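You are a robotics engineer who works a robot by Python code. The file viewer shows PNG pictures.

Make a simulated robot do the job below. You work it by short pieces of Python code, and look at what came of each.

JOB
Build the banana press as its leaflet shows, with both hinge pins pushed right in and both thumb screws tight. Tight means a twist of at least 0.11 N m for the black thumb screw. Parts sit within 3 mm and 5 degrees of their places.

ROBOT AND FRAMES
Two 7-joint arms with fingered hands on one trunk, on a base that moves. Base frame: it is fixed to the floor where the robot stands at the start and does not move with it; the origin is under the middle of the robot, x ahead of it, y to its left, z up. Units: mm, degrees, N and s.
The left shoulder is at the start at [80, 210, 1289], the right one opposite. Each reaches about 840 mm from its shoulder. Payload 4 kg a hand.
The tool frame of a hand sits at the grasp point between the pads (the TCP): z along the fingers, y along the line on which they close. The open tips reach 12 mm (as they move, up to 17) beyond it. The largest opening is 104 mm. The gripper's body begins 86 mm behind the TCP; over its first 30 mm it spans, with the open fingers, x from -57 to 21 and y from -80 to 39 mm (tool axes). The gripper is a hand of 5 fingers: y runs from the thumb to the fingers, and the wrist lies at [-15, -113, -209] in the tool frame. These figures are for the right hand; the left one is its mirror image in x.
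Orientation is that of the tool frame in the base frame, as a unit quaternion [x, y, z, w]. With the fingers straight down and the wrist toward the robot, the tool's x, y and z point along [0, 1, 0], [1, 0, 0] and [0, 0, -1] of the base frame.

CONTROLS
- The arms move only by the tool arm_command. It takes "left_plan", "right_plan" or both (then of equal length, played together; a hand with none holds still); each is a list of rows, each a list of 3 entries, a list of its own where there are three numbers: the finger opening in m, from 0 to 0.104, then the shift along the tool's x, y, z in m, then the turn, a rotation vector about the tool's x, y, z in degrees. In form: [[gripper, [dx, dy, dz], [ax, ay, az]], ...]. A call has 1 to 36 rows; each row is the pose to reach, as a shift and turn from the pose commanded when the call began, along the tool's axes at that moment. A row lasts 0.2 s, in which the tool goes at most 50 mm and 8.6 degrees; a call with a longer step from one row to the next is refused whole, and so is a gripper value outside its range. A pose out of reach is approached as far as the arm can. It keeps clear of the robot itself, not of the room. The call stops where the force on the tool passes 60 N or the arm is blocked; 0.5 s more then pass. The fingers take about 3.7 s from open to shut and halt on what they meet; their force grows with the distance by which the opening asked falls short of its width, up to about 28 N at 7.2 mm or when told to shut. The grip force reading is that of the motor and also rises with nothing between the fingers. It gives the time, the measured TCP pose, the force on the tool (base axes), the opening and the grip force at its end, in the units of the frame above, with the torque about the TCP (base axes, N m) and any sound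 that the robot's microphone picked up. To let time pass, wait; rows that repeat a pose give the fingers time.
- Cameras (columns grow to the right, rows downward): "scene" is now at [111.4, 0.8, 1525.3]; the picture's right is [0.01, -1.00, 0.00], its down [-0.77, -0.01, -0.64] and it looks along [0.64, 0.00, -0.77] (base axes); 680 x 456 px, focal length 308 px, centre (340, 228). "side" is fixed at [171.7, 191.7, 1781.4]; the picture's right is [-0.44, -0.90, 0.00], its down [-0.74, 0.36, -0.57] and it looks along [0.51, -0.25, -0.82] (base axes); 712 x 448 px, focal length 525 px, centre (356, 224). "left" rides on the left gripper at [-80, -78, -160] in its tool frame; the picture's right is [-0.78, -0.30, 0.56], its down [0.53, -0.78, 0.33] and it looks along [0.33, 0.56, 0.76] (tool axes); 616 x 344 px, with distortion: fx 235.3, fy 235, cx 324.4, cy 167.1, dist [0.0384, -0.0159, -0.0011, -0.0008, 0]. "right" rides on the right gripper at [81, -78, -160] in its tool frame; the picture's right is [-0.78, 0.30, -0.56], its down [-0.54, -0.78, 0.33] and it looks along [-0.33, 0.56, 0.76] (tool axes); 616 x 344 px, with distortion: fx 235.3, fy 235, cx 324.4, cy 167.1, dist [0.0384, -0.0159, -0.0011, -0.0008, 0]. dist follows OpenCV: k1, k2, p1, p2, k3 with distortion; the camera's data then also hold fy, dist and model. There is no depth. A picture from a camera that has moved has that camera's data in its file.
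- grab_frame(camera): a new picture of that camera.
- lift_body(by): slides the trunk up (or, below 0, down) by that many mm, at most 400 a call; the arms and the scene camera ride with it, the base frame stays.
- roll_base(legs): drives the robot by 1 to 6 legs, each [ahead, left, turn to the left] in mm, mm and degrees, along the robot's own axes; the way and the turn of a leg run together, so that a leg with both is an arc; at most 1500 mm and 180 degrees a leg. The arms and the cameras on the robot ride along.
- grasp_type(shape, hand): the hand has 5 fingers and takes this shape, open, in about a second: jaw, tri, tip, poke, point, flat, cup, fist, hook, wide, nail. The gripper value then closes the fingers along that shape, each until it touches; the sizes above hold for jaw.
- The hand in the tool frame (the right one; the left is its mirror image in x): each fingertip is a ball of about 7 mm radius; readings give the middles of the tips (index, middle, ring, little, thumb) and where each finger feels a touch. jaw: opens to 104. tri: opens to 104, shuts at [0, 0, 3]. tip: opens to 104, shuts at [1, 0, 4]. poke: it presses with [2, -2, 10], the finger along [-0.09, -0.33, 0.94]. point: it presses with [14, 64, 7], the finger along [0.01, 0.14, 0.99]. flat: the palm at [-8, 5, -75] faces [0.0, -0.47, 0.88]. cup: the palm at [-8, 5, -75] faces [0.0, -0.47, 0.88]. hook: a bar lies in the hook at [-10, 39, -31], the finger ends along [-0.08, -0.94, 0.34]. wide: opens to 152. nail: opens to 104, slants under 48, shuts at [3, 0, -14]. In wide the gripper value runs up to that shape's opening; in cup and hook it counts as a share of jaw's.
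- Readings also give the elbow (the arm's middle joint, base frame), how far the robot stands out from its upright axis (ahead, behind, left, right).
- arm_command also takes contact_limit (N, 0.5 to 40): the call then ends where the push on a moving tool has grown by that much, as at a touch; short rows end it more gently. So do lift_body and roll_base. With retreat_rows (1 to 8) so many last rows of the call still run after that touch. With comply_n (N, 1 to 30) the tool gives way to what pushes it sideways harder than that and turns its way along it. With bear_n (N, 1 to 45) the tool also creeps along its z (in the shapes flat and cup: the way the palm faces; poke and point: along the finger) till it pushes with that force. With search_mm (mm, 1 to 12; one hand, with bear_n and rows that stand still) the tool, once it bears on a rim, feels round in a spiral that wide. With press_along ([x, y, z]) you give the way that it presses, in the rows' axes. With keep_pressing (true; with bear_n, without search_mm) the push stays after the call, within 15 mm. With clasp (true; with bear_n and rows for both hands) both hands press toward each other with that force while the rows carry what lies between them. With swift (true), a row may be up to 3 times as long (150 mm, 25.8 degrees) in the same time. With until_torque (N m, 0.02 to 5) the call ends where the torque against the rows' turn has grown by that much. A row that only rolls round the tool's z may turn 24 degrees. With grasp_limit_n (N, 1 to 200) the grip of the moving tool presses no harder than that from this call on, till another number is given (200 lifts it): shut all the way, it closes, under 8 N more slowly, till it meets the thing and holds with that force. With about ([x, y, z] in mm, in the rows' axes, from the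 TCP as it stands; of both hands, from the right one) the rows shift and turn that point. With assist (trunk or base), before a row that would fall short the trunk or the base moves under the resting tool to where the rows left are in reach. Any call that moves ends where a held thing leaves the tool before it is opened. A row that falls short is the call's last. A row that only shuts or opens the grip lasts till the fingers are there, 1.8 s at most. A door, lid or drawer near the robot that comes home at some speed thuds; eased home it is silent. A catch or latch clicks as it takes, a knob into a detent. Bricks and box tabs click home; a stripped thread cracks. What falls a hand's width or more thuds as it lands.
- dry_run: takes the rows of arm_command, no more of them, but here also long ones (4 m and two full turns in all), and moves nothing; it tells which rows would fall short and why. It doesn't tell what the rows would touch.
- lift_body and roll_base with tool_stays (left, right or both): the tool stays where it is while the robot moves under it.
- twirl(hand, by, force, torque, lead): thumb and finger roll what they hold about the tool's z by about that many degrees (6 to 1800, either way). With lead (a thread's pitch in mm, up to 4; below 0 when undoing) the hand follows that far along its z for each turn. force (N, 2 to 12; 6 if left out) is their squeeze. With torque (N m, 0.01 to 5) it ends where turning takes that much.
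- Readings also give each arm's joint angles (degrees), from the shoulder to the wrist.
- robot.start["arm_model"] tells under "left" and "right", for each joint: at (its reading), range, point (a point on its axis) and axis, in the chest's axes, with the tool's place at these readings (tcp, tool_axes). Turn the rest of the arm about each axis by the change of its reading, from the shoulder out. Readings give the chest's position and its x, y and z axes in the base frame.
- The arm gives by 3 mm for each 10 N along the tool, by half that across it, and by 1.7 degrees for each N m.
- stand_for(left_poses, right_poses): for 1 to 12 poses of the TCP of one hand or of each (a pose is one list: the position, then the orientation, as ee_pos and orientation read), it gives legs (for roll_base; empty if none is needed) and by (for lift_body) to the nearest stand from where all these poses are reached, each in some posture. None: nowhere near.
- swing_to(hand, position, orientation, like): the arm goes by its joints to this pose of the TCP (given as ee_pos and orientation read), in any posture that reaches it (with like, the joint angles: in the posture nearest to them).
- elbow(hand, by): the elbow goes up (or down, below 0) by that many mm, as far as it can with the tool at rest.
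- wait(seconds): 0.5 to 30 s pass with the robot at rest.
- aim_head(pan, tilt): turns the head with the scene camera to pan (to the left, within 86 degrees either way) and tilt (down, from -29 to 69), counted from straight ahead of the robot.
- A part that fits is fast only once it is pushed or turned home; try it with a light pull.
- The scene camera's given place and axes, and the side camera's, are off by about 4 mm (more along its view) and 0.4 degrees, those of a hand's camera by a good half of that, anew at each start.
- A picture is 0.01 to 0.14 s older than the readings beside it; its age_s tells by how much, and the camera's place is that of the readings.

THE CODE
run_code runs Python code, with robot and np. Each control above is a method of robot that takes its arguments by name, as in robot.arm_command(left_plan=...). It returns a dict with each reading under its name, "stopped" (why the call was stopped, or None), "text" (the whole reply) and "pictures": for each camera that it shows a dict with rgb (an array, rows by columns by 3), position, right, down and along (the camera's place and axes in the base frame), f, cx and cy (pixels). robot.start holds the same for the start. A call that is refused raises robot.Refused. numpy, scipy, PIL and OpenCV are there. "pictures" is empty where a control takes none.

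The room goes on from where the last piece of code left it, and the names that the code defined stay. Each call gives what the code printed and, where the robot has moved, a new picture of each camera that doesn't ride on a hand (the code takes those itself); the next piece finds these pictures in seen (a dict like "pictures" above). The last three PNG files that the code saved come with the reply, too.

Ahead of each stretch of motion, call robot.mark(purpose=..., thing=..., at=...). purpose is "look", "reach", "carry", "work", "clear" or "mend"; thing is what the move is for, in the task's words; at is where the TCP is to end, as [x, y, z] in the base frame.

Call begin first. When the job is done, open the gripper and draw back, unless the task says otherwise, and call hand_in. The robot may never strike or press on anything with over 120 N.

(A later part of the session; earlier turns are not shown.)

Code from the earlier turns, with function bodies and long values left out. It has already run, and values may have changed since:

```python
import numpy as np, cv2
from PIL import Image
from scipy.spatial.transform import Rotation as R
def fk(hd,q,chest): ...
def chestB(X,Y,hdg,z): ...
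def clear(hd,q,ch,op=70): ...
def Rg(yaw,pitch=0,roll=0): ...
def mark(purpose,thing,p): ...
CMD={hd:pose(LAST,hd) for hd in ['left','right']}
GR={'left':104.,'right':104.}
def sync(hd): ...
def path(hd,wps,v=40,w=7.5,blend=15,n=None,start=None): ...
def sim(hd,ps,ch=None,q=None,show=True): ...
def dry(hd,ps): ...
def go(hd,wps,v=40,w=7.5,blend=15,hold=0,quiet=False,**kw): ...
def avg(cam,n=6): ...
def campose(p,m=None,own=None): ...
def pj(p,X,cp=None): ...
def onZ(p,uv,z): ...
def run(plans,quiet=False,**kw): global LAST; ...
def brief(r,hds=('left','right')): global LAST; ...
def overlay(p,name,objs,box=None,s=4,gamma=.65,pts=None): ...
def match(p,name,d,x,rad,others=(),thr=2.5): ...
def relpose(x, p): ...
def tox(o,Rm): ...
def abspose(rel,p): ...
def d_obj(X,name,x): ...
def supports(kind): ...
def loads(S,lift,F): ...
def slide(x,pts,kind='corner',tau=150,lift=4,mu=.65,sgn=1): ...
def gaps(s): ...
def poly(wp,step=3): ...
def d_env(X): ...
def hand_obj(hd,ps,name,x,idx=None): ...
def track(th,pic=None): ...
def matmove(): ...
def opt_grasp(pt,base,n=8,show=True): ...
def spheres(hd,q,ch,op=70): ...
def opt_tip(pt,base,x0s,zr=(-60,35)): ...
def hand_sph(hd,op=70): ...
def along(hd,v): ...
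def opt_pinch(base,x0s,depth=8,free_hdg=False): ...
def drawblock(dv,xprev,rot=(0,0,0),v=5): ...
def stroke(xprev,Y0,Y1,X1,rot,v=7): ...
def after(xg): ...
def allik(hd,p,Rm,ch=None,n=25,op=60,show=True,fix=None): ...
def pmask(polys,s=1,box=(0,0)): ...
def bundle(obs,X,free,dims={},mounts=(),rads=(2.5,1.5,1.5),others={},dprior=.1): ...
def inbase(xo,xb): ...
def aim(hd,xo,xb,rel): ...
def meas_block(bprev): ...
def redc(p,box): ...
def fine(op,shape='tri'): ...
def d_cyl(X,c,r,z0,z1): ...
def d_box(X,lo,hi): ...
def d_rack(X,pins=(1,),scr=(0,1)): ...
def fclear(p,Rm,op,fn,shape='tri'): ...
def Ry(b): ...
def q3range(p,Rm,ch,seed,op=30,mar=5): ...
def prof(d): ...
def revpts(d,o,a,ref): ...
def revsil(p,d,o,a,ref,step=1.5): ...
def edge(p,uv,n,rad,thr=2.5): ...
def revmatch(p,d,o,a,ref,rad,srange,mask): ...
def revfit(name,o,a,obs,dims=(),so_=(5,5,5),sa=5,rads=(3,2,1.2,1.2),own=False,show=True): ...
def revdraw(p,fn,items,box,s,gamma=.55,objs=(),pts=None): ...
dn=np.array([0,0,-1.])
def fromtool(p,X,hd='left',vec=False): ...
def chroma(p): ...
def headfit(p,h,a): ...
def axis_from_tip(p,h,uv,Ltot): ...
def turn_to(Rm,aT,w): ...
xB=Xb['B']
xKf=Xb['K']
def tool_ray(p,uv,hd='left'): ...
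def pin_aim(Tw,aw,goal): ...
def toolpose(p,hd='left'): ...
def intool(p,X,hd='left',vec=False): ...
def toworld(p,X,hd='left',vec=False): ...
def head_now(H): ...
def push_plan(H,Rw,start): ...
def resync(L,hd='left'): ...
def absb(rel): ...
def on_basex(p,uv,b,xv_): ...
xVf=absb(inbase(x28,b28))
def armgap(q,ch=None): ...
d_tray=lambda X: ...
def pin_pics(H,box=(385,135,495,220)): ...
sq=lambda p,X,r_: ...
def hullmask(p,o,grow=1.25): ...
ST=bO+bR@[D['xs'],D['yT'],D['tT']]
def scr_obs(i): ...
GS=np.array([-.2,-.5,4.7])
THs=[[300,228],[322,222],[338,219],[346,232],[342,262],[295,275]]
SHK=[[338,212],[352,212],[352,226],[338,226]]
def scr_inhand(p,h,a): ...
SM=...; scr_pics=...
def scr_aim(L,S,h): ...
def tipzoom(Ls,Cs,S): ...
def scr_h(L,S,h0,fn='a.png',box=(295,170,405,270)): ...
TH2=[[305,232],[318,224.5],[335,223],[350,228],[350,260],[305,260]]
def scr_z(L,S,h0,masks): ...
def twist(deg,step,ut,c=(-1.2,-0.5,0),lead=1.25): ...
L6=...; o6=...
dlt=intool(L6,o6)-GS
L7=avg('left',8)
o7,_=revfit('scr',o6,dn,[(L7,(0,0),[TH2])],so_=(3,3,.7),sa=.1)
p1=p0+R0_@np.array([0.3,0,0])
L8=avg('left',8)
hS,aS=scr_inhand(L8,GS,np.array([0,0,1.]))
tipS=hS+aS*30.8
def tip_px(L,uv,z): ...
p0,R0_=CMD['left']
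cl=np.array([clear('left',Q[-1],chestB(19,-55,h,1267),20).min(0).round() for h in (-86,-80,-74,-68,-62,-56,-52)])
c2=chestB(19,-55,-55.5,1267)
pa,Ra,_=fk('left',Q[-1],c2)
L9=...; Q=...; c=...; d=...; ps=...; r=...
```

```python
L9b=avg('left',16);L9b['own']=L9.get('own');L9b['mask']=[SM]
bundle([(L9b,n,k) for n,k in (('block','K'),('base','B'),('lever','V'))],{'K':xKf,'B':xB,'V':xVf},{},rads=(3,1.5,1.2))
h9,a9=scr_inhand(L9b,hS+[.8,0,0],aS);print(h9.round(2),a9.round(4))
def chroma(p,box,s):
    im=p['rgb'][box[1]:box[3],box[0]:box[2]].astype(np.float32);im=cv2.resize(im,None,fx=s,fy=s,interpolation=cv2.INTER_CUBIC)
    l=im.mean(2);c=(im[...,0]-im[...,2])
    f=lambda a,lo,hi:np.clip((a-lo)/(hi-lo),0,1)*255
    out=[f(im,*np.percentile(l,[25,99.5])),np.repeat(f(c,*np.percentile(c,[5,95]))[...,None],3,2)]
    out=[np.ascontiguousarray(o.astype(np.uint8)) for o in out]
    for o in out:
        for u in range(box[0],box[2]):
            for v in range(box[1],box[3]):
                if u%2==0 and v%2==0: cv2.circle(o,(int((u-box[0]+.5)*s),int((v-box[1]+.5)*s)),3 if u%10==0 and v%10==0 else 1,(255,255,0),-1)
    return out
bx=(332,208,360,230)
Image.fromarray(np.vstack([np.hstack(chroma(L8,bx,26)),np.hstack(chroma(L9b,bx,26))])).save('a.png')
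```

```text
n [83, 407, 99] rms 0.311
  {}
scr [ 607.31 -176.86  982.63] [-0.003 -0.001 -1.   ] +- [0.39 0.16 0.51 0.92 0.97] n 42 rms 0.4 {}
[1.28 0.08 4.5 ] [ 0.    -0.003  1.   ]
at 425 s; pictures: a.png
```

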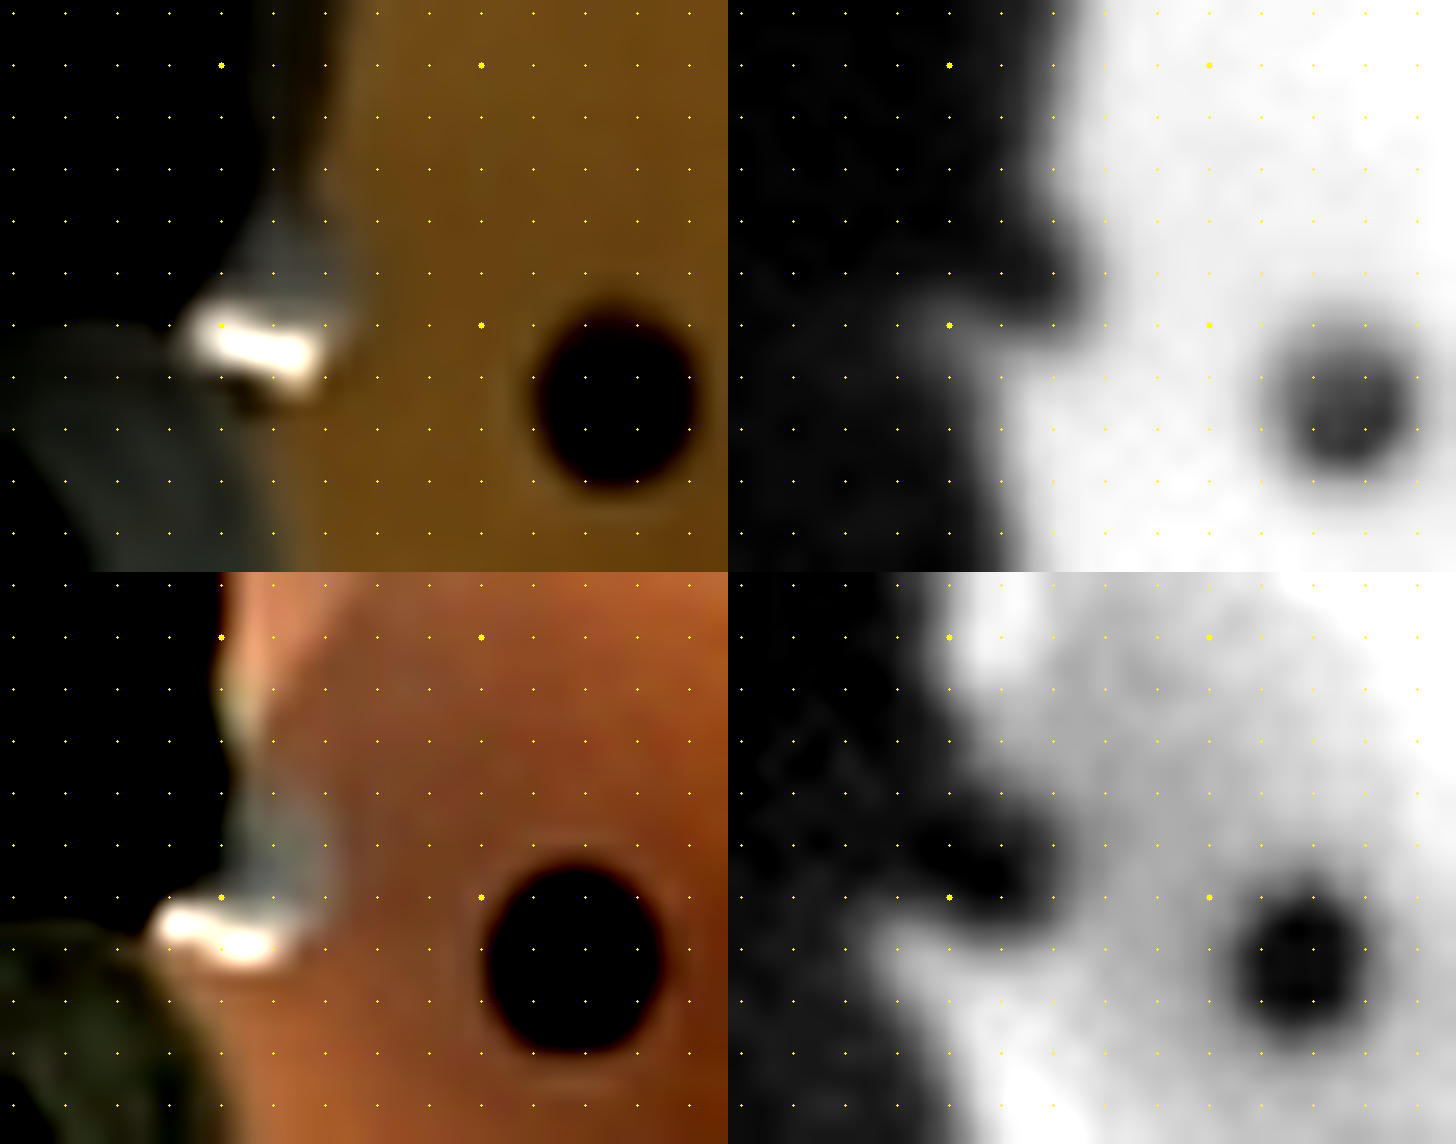

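```python
def hole_px(L,S):
    u,v=pj(L,S)[0];u0,v0=int(round(u)),int(round(v));a=L['rgb'][v0-5:v0+6,u0-5:u0+6].astype(float).mean(2);bg=np.median(np.r_[a[0],a[-1],a[:,-1]]);w=np.clip((bg*.85-a)/(bg*.85-a.min()),0,1)
    yy,xx=np.mgrid[-5:6,-5:6];return np.array([u0+(w*xx).sum()/w.sum(),v0+(w*yy).sum()/w.sum()])
hp=hole_px(L9b,ST);ST2=np.ravel(onZ(L9b,hp,ST[2]));print(hp,pj(L9b,ST),(ST2-ST).round(2))
hS=h9;tipS=tip_px(L9b,(342.3,219.2),35.3);aS=(tipS-hS)/np.linalg.norm(tipS-hS);print(tipS,aS,(toworld(L9b,tipS)-ST2).round(2))
aS=aS*0.6+0.4*np.array([0,0,1.]);aS/=np.linalg.norm(aS)
t=scr_aim(L9b,ST2,3.0);print(t[0],np.degrees(R.from_matrix(t[1]@CMD['left'][1].T).as_rotvec()))
mark('carry','second thumb screw',t[0]-[0,0,18])
r=go('left',[(t[0]+[0,0,7],t[1],17),(t[0],t[1],17)],v=5,blend=2)
L10,Sd10,C10=scr_pics(ST2,(320,195,380,245))
Image.fromarray(np.vstack([np.hstack(chroma(L9b,bx,26)),np.hstack(chroma(L10,bx,26))])).save('c.png')
```

```text
[353.615 222.486] [[353.761 222.31 ]] [0.01 0.22 0.  ]
[ 1.984 -0.329 35.3  ] [ 0.023 -0.013  1.   ] [ 2.33  1.51 17.31]
[ 602.471 -179.348  971.474] [-0.782 -0.135 -0.   ]
  off left [ 1.5  0.7 -0.2] [ 0.2  0.2 -0. ]
t 425.8 stopped: None | chest [  20.1  -53.9 1266.8] -55.9
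  left [ 604.  -178.7  971.3] F [-0.7  0.3 -0.7] T [ 0.02  0.01 -0.01] op 21.8 gf 19.1 q [ 33.  18.  -1. 112.   0. -92.   1.] elb [303. -29. 976.]
   left_touch : [[-0.2, 13.6, 3.3], None, None, None, [1.1, -10.4, 1.9]]
n [76, 375, 93, 53, 204, 23, 20, 391, 65] rms 0.327
  {}
tip [-1.52  0.07  2.29] head [-1.5  -0.4  33.09]
at 426 s; pictures: scene, side, a.png, b.png, c.png
```

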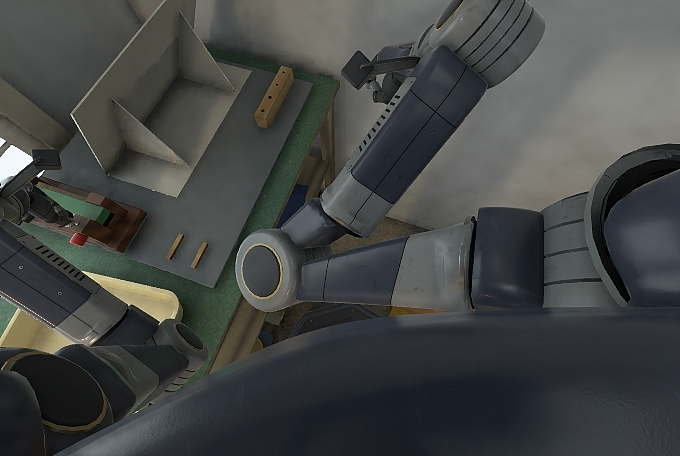

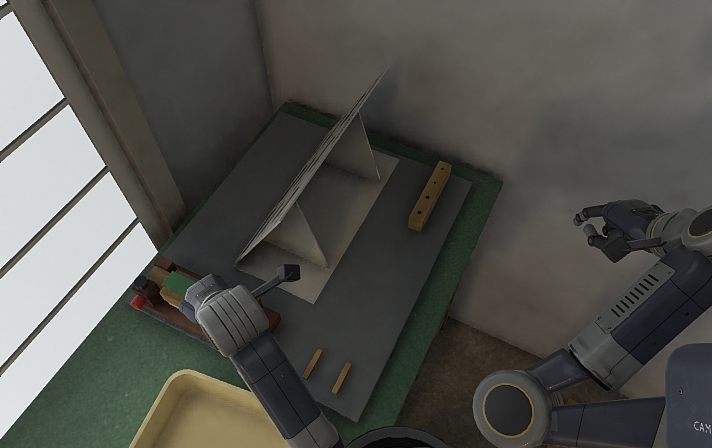

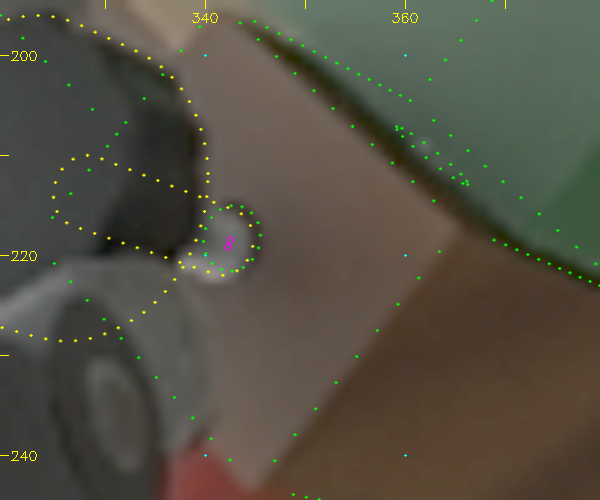

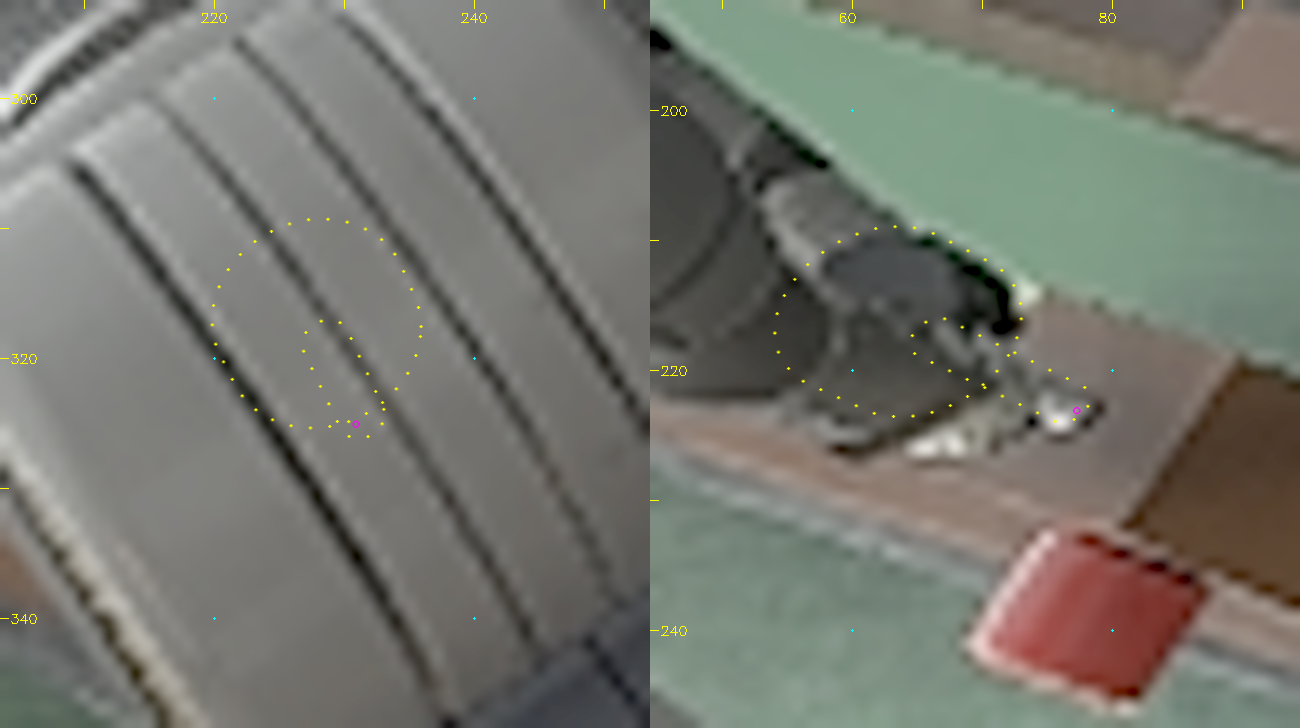

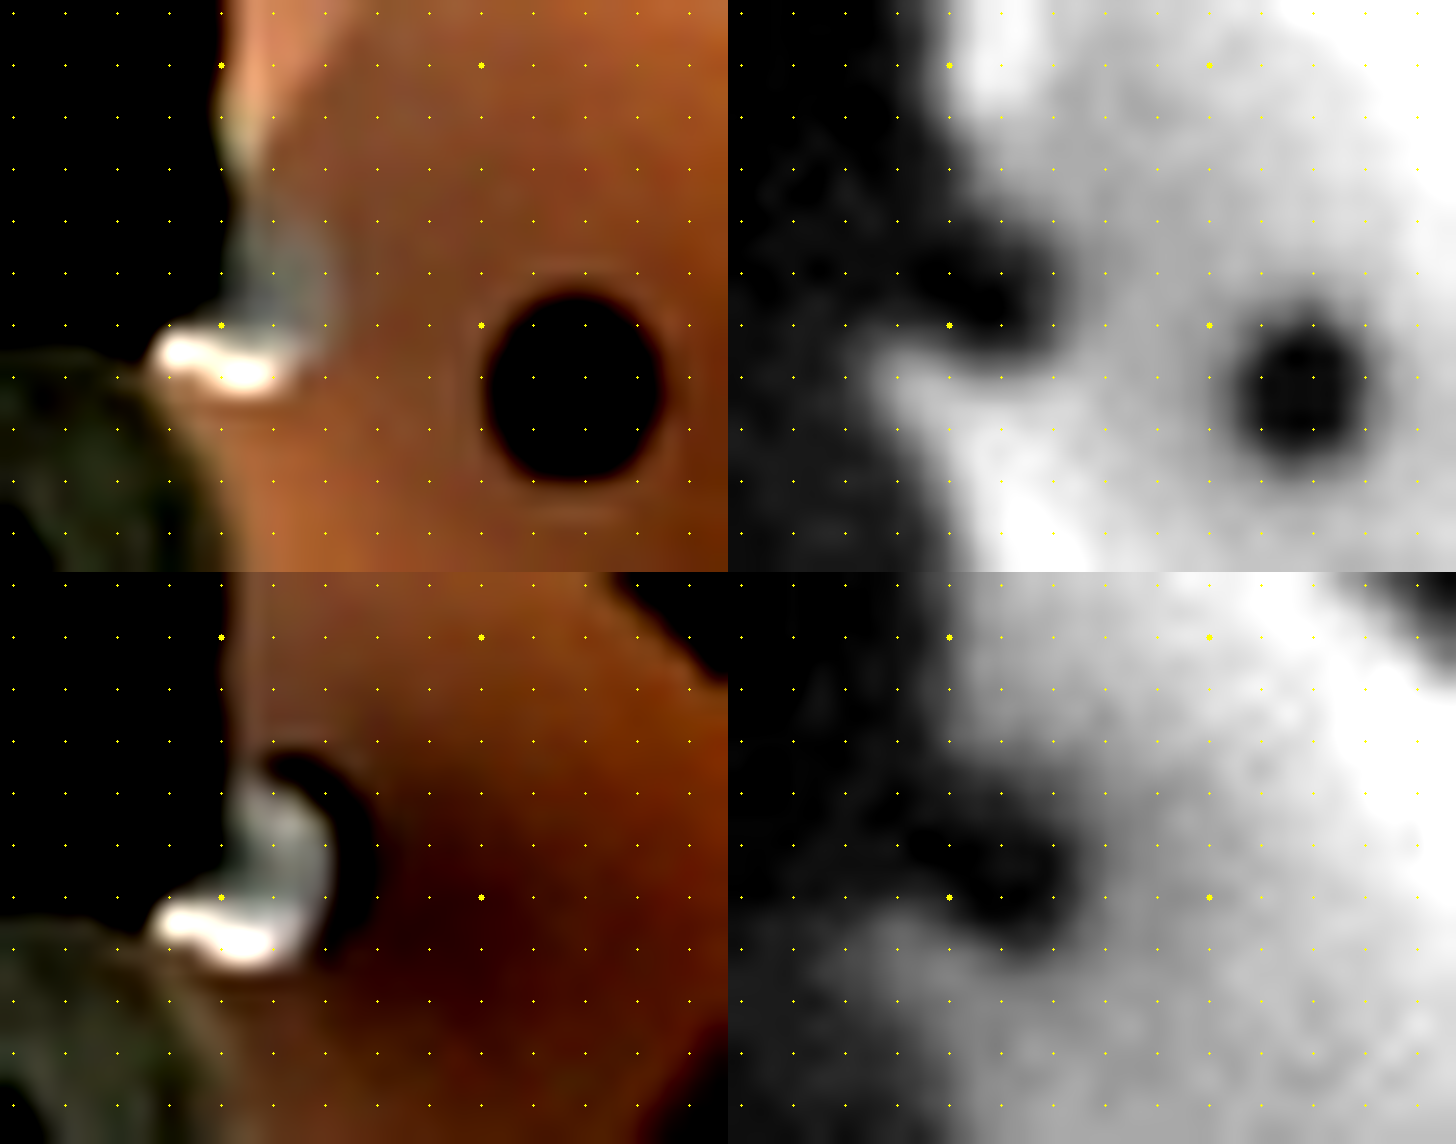

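```python
tipS=tip_px(L10,(341.8,219.1),35.3);print((toworld(L10,tipS)-ST2).round(2))
p0,R0_=CMD['left'];p1=p0+[1.15,-0.1,0]
zs=[0.3,0.9,1.6,2.4,3.2,4.2,5.4,7,9,11,13,14.5,15.7,16.7,17.5,18.3,19.1,19.9]
r=run({'left':[(p1-[0,0,z],R0_,17) for z in zs]},contact_limit=3)
L11s,Sd11,C11=scr_pics(ST2,(300,185,380,255))
Image.fromarray(np.vstack([np.hstack(chroma(L10,bx,26)),np.hstack(chroma(L11s,bx,26))])).save('c.png')
```

```text
[-1.05  0.34  2.29]
  off left [1.5 0.7 4.9] [ 0.1  0.2 -0. ]
t 429.1 stopped: stopped in row 14 (left hand): the force on the tool changed by as much as was asked; the commanded pose now lies on the row's line, as far along as the tool got | chest [  20.2  -53.9 1266.8] -55.9
  left [ 605.1 -178.8  956.5] F [ 1.7 -1.3  0.4] T [-0.04  0.01 -0.01] op 21.6 gf 22.4 q [ 33.  16.  -1. 111.   0. -89.   1.] elb [293. -25. 975.]
   left_touch : [[-0.3, 12.8, 2.6], None, None, None, [-0.5, -10.8, 3.2]]
   stopped in row 14 (left hand) : the force on the tool changed by as much as was asked; the commanded pose now lies on the row's line, as far along as the tool got
n [71, 351, 90, 58, 203, 30, 12, 358, 51] rms 0.335
  {}
tip [ -0.52   1.25 -12.43] head [-0.95  0.51 18.38]
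at 429 s; pictures: scene, side, a.png, b.png, c.png
```

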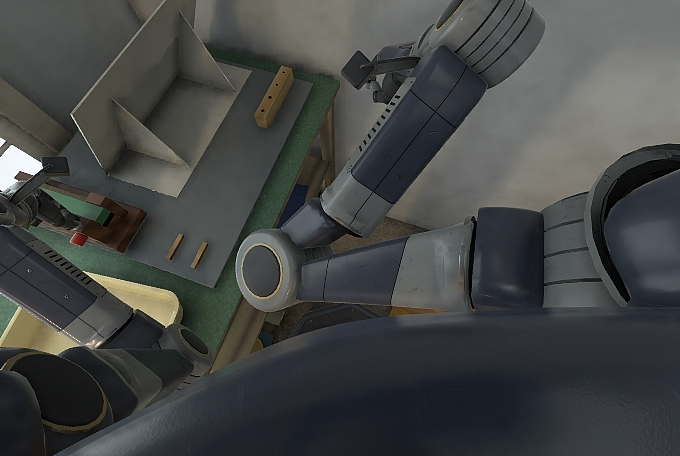

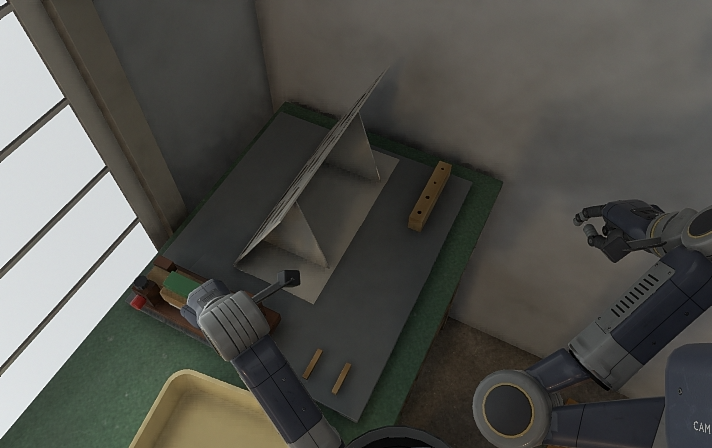

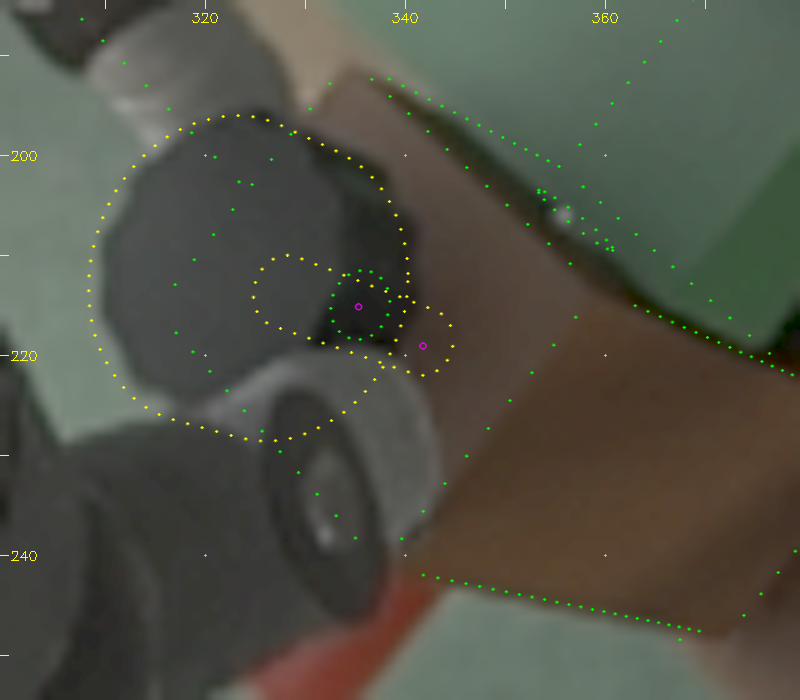

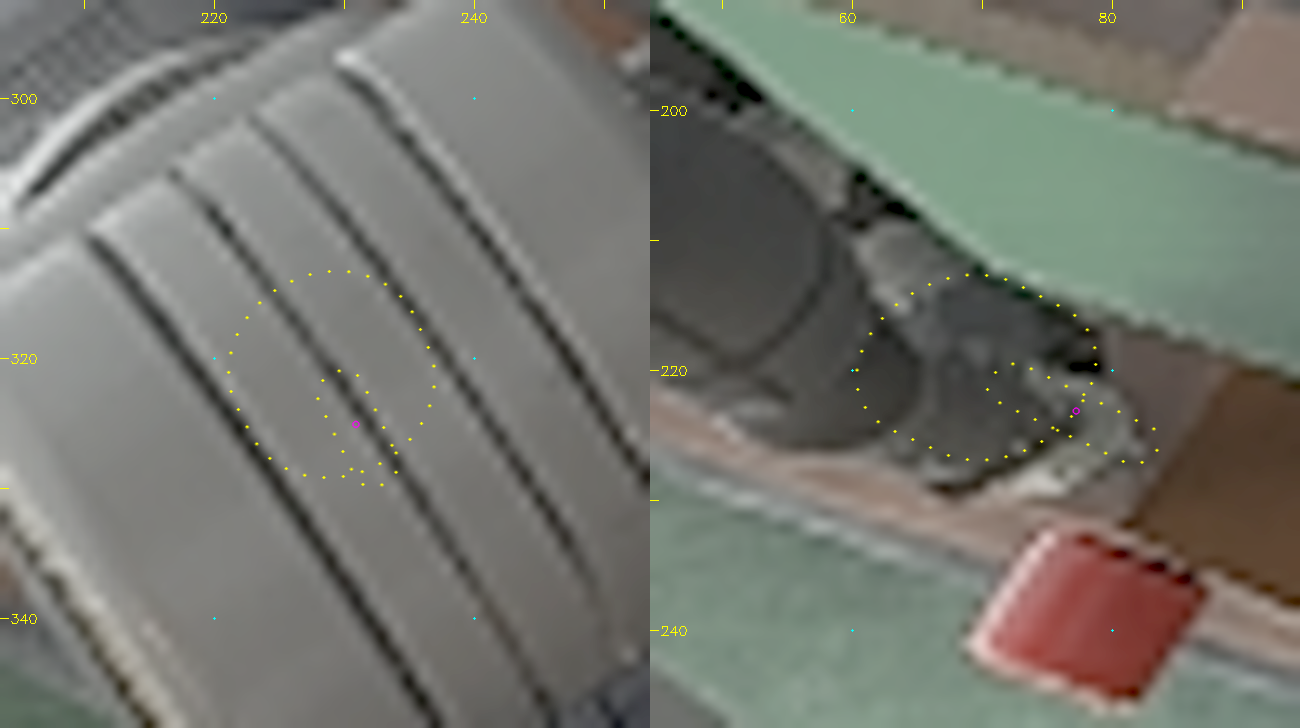

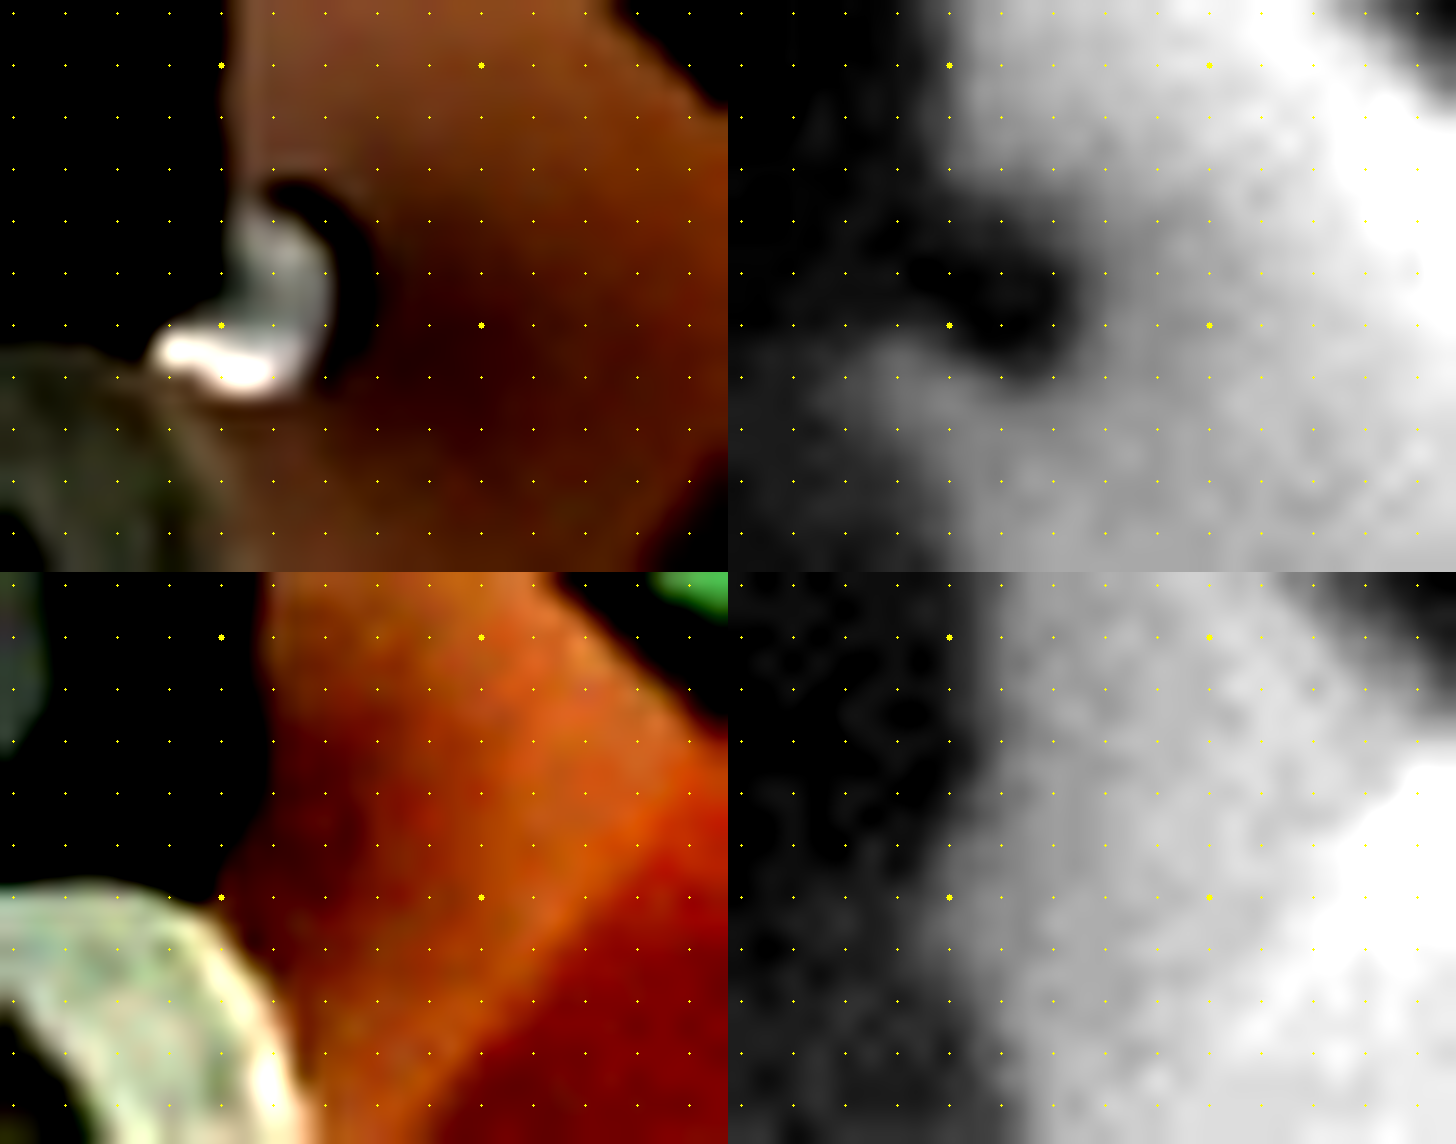

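```python
p0,R0_=CMD['left'];p1=p0+[0.8,-0.6,0]
r=run({'left':[(p1-[0,0,z],R0_,17) for z in (0.6,1.3,2,2.6,3.2,3.8,4.4,5)]},contact_limit=4)
L12s=avg('left',8);scr_h(L12s,ST2,16,'a.png');o12=scr_z(L12s,ST2,16,[THs,SHK]);print(r['left_fingertips'])
```

```text
off left [-1.2  2.7  5.2] [ 0.3 -0.1  0.2]
t 430.4 stopped: stopped in row 4 (left hand): the force on the tool changed by as much as was asked; the commanded pose now lies on the row's line, as far along as the tool got | chest [  19.9  -51.3 1266.3] -55.9
  left [ 604.7 -176.7  956.7] F [-1.4  3.2  0.3] T [0.06 0.01 0.04] op 23.1 gf 20.3 q [ 33.  16.  -1. 110.   0. -89.   1.] elb [294. -22. 972.]
   left_touch : [[-3.3, 11.9, 2.5], None, None, None, [-1.1, -11.5, 3.3]]
   stopped in row 4 (left hand) : the force on the tool changed by as much as was asked; the commanded pose now lies on the row's line, as far along as the tool got
n [75, 378, 91] rms 0.34
  {}
scr [ 604.86 -177.64  951.04] [ 0.  0. -1.] +- [0.14 0.1  0.25 0.1  0.1 ] n 43 rms 0.43 {}
 head [-0.01 -0.02 16.52] in tool [0.21 0.61 6.5 ]
[[-3.8, 16.2, 3.5], [8.5, -1.8, -59.8], [24.9, -3.6, -66.2], [36.8, -4.7, -71.0], [-1.3, -17.0, 2.1]]
at 430 s; pictures: scene, side, a.png
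```

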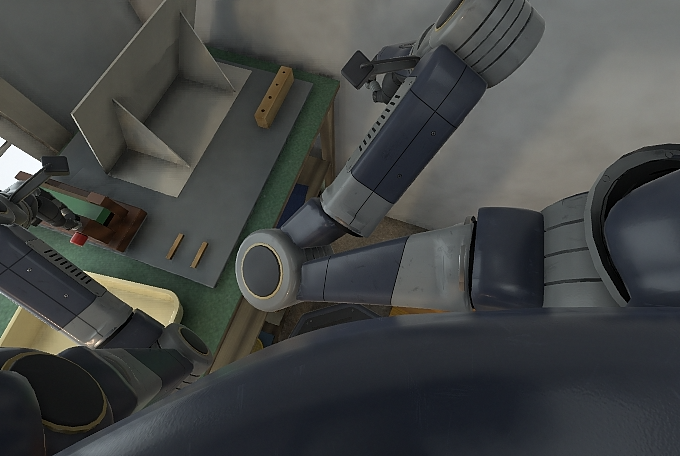

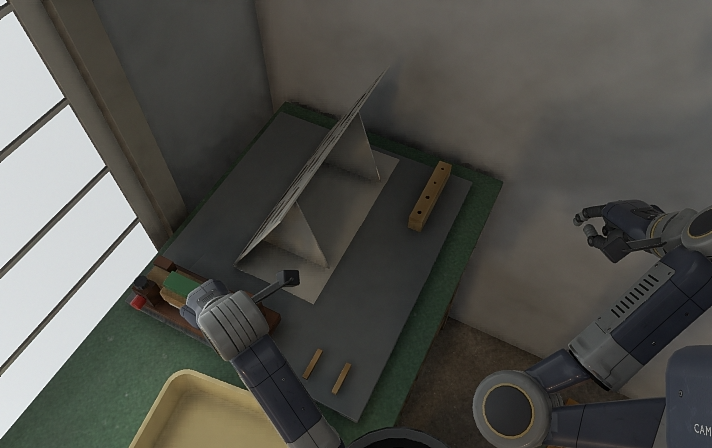

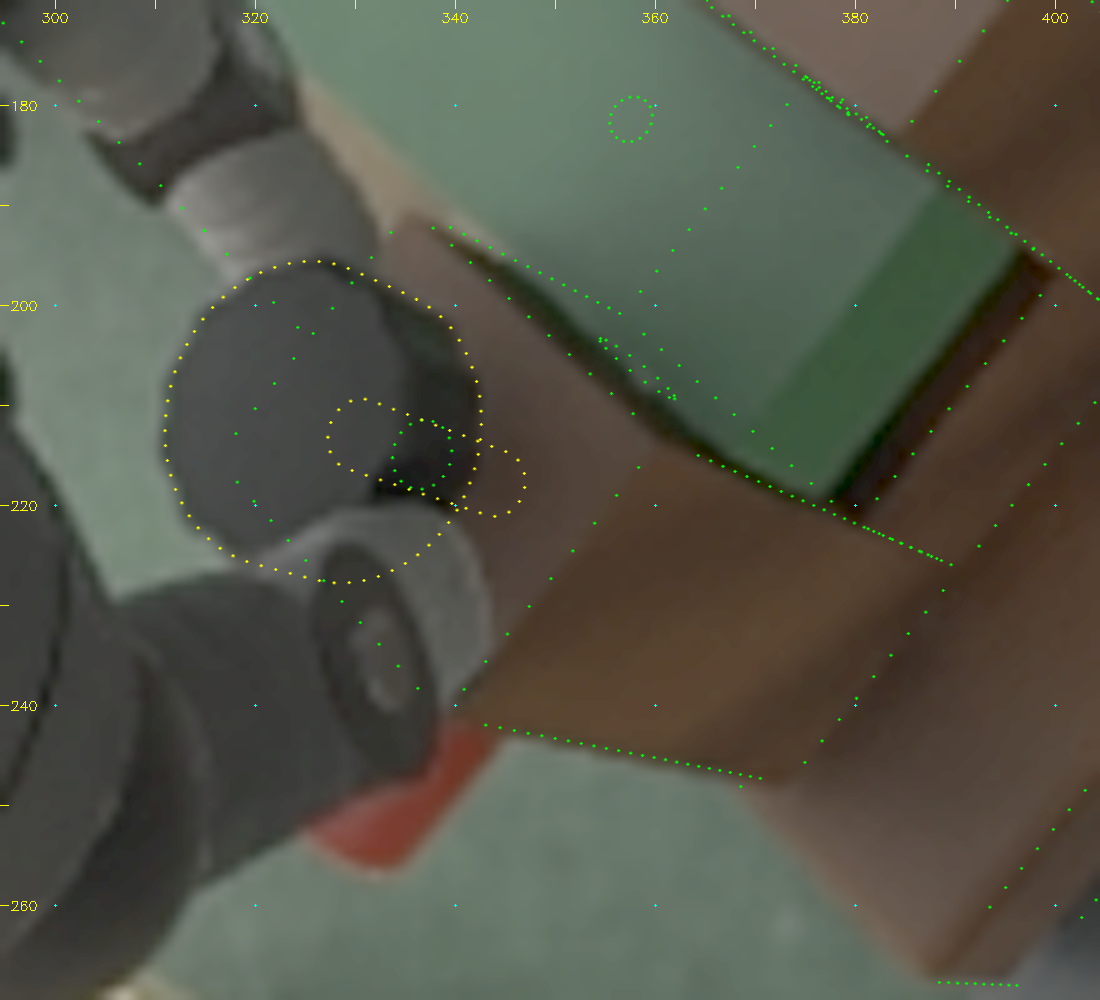

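```python
p0,R0_=CMD['left'];Rv=Rg(-20);Hw=p0+R0_@intool(L12s,o12);p1=Hw-Rv@np.array([-0.3,-0.6,3.9])
mark('work','second thumb screw',p1-[0,0,4])
r=run({'left':[(p0,R0_,32),(p1,Rv,32)]})
L13s=avg('left',8);scr_h(L13s,ST2,16,'a.png');o13=scr_z(L13s,ST2,16,[TH2,SHK]);print(r['left_fingertips'],toolpose(L13s)[1][:,2])
```

```text
off left [ 1.2 -3.1  0.7] [-0.3 -0.3 -0.4]
t 432.0 stopped: None | chest [  21.   -54.5 1266.3] -55.9
  left [ 607.2 -179.9  954.8] F [-0.2  0.3 -0.6] T [-0.01 -0.02  0.02] op 31.9 gf 0.1 q [ 32.  16.  -1. 110.  -2. -88.   4.] elb [292. -25. 971.]
n [84, 336, 134] rms 0.348
  {}
scr [ 604.88 -177.68  950.69] [-0.  0. -1.] +- [0.14 0.11 0.25 0.1  0.1 ] n 41 rms 0.51 {}
 head [ 0.01 -0.05 16.17] in tool [ 1.67 -2.06  3.63]
[[-0.3, 23.1, 3.6], [7.9, -4.2, -48.6], [25.0, -6.2, -58.8], [35.5, -8.3, -64.0], [-1.0, -23.5, 2.1]] [ 0.006 -0.006 -1.   ]
at 432 s; pictures: scene, side, a.png
```

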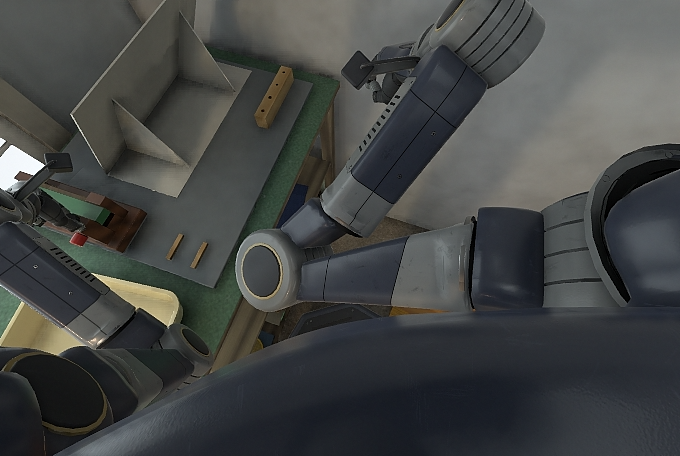

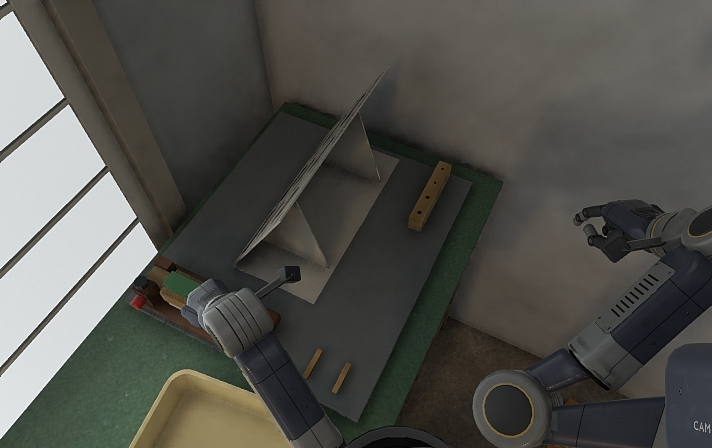

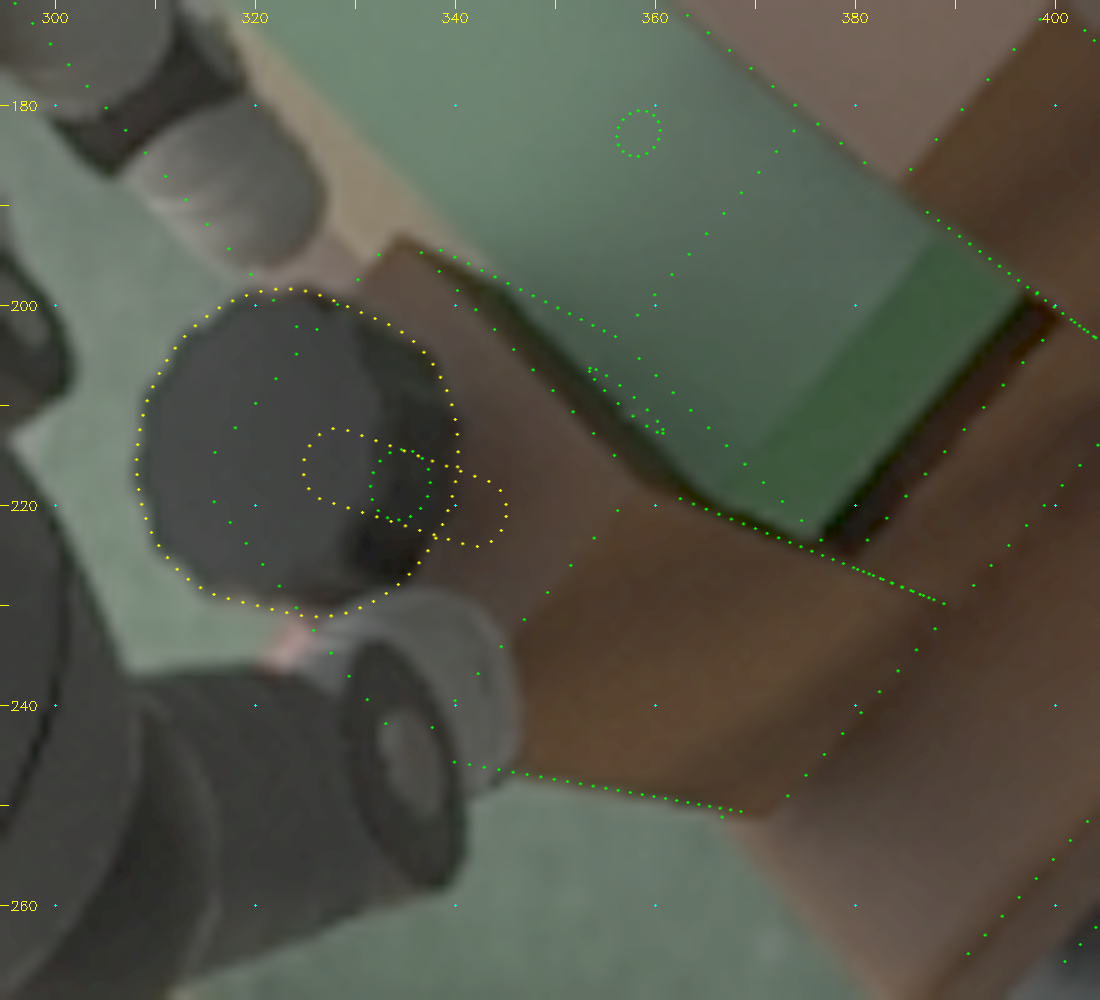

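```python
p0,R0_=CMD['left'];p1=p0+R0_@(intool(L13s,o13)-[-0.3,-0.6,3.9])
r=run({'left':[(p1,R0_,27),(p1,R0_,27)]})
L14s=avg('left',8);scr_h(L14s,ST2,16,'a.png');o14=scr_z(L14s,ST2,16,[THs,SHK]);e=intool(L14s,o14)-[-0.3,-0.6,3.9]
if np.abs(e).max()<1.2:
    r=robot.twirl(hand='left',by=960,force=8,torque=0.07,lead=1.5)
    print(r['text'][-300:]);brief(r,['left']);sync('left');GR['left']=r['left_opening']
    L15s=avg('left',8);scr_h(L15s,ST2,12.2,'a.png');o15=scr_z(L15s,ST2,12.5,[TH2,SHK]);print(r['left_fingertips'])
```

```text
off left [ 0.4 -2.   0. ] [-0.3 -0.3 -0.4]
t 432.9 stopped: None | chest [  20.9  -54.5 1266.3] -55.9
  left [ 605.7 -176.4  954.4] F [ 1.  -0.  -0.3] T [0.03 0.02 0.04] op 26.1 gf 3.9 q [ 32.  15.  -1. 111.  -2. -88.   4.] elb [290. -24. 971.]
   left_touch : [[-1.1, 12.3, 4.3], None, None, None, [-0.9, -13.0, 2.9]]
n [83, 356, 135] rms 0.345
  {}
scr [ 604.89 -177.69  951.05] [ 0.  0. -1.] +- [0.14 0.11 0.26 0.1  0.1 ] n 44 rms 0.5 {}
 head [ 0.02 -0.06 16.53] in tool [-0.41 -0.39  3.58]
own, up): [-641.0, 199.0]
robot x, y, heading: [44.4, -32.7, -18.5]
stands out: [478.0, 270.0, 481.0, 297.0]
chest position: [49.6, -30.6, 1266.3]
chest axes: [[0.9485, -0.3169, -0.002], [0.3169, 0.9485, -0.0009], [0.0021, 0.0003, 1.0]]
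head pan, tilt: [-15.0, 68.6]
fingers rolled: 958.0
strokes: 25
t 482.5 stopped: None | chest [  20.8  -54.4 1266.3] -55.9
  left [ 606.1 -176.2  949.9] F [ 0.3  0.9 -0.4] T [ 0.02 -0.   -0.02] op 34.0 gf 0.1 q [ 32.  15.  -1. 110.  -2. -88.   4.] elb [288. -23. 972.]
   fingers rolled : 958.0
   strokes : 25
n [82, 350, 135] rms 0.349
  {}
scr [ 604.86 -177.64  946.99] [-0.  0. -1.] +- [0.14 0.11 0.26 0.1  0.1 ] n 48 rms 0.52 {}
 head [-0.01 -0.01 12.48] in tool [-0.38  0.13  2.95]
[[-1.6, 21.0, 3.8], [8.4, -3.2, -44.0], [24.6, -6.5, -51.6], [36.1, -8.2, -59.3], [-0.5, -23.5, 1.2]]
at 483 s; pictures: scene, side, a.png
```

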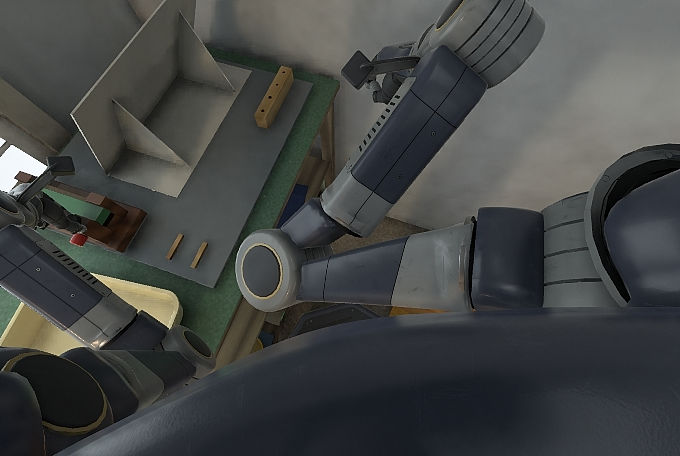

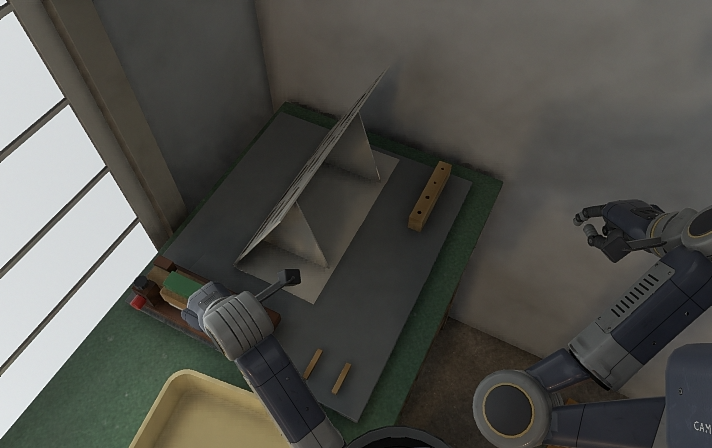

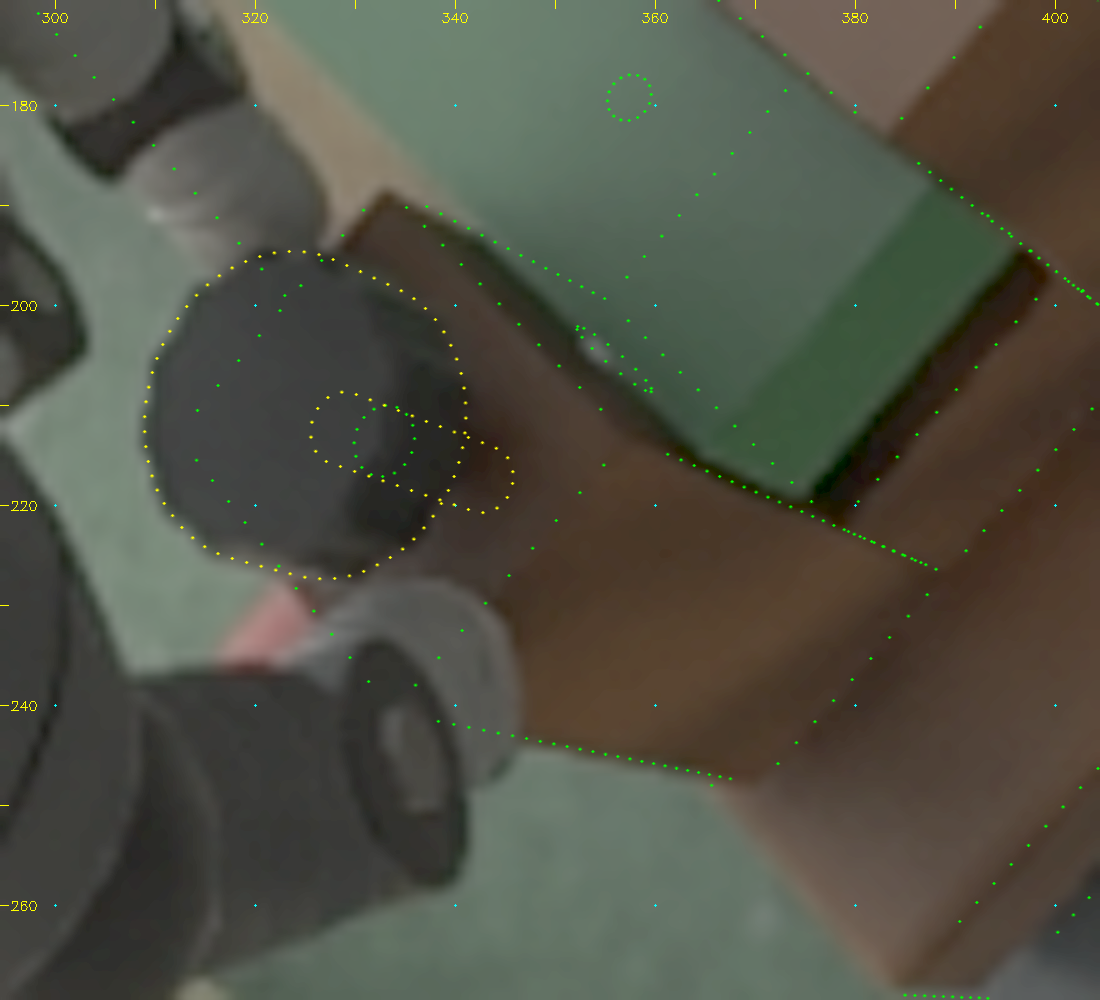

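```python
mark('work','second thumb screw',CMD['left'][0])
r=robot.twirl(hand='left',by=200,force=8,torque=0.07,lead=0.5)
print(r['text'][-300:]);brief(r,['left']);sync('left');GR['left']=r['left_opening']
L16s=avg('left',8);scr_h(L16s,ST2,12.2,'a.png');o16=scr_z(L16s,ST2,12.2,[TH2,SHK]);print(r['left_fingertips'])
```

```text
, -18.5]
stands out: [479.0, 270.0, 481.0, 297.0]
chest position: [49.5, -30.6, 1266.3]
chest axes: [[0.9485, -0.3168, -0.0018], [0.3168, 0.9485, -0.0008], [0.002, 0.0002, 1.0]]
head pan, tilt: [-15.0, 68.6]
fingers rolled: 31.0
strokes: 1
stopped: the twist at the wrist rose to the torque asked for
t 488.1 stopped: the twist at the wrist rose to the torque asked for | chest [  20.7  -54.4 1266.3] -55.9
  left [ 606.1 -176.   950.1] F [ 0.1 -0.1 -0.1] T [-0.04 -0.01  0.04] op 24.5 gf 0.0 q [ 32.  15.  -1. 110.  -2. -88.   4.] elb [288. -23. 972.]
   left_mean force : [0.18 0.04 0.41]
   fingers rolled : 31.0
   strokes : 1
n [82, 360, 134] rms 0.345
  {}
scr [ 604.85 -177.62  946.84] [-0.  0. -1.] +- [0.14 0.11 0.25 0.1  0.1 ] n 49 rms 0.46 {}
 head [-0.02  0.   12.32] in tool [-0.46  0.2   3.31]
[[-6.0, 21.3, 4.4], [7.6, -3.0, -51.4], [25.2, -7.3, -58.0], [35.8, -6.9, -65.0], [4.5, -21.3, 3.8]]
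at 488 s; pictures: scene, side, a.png
```

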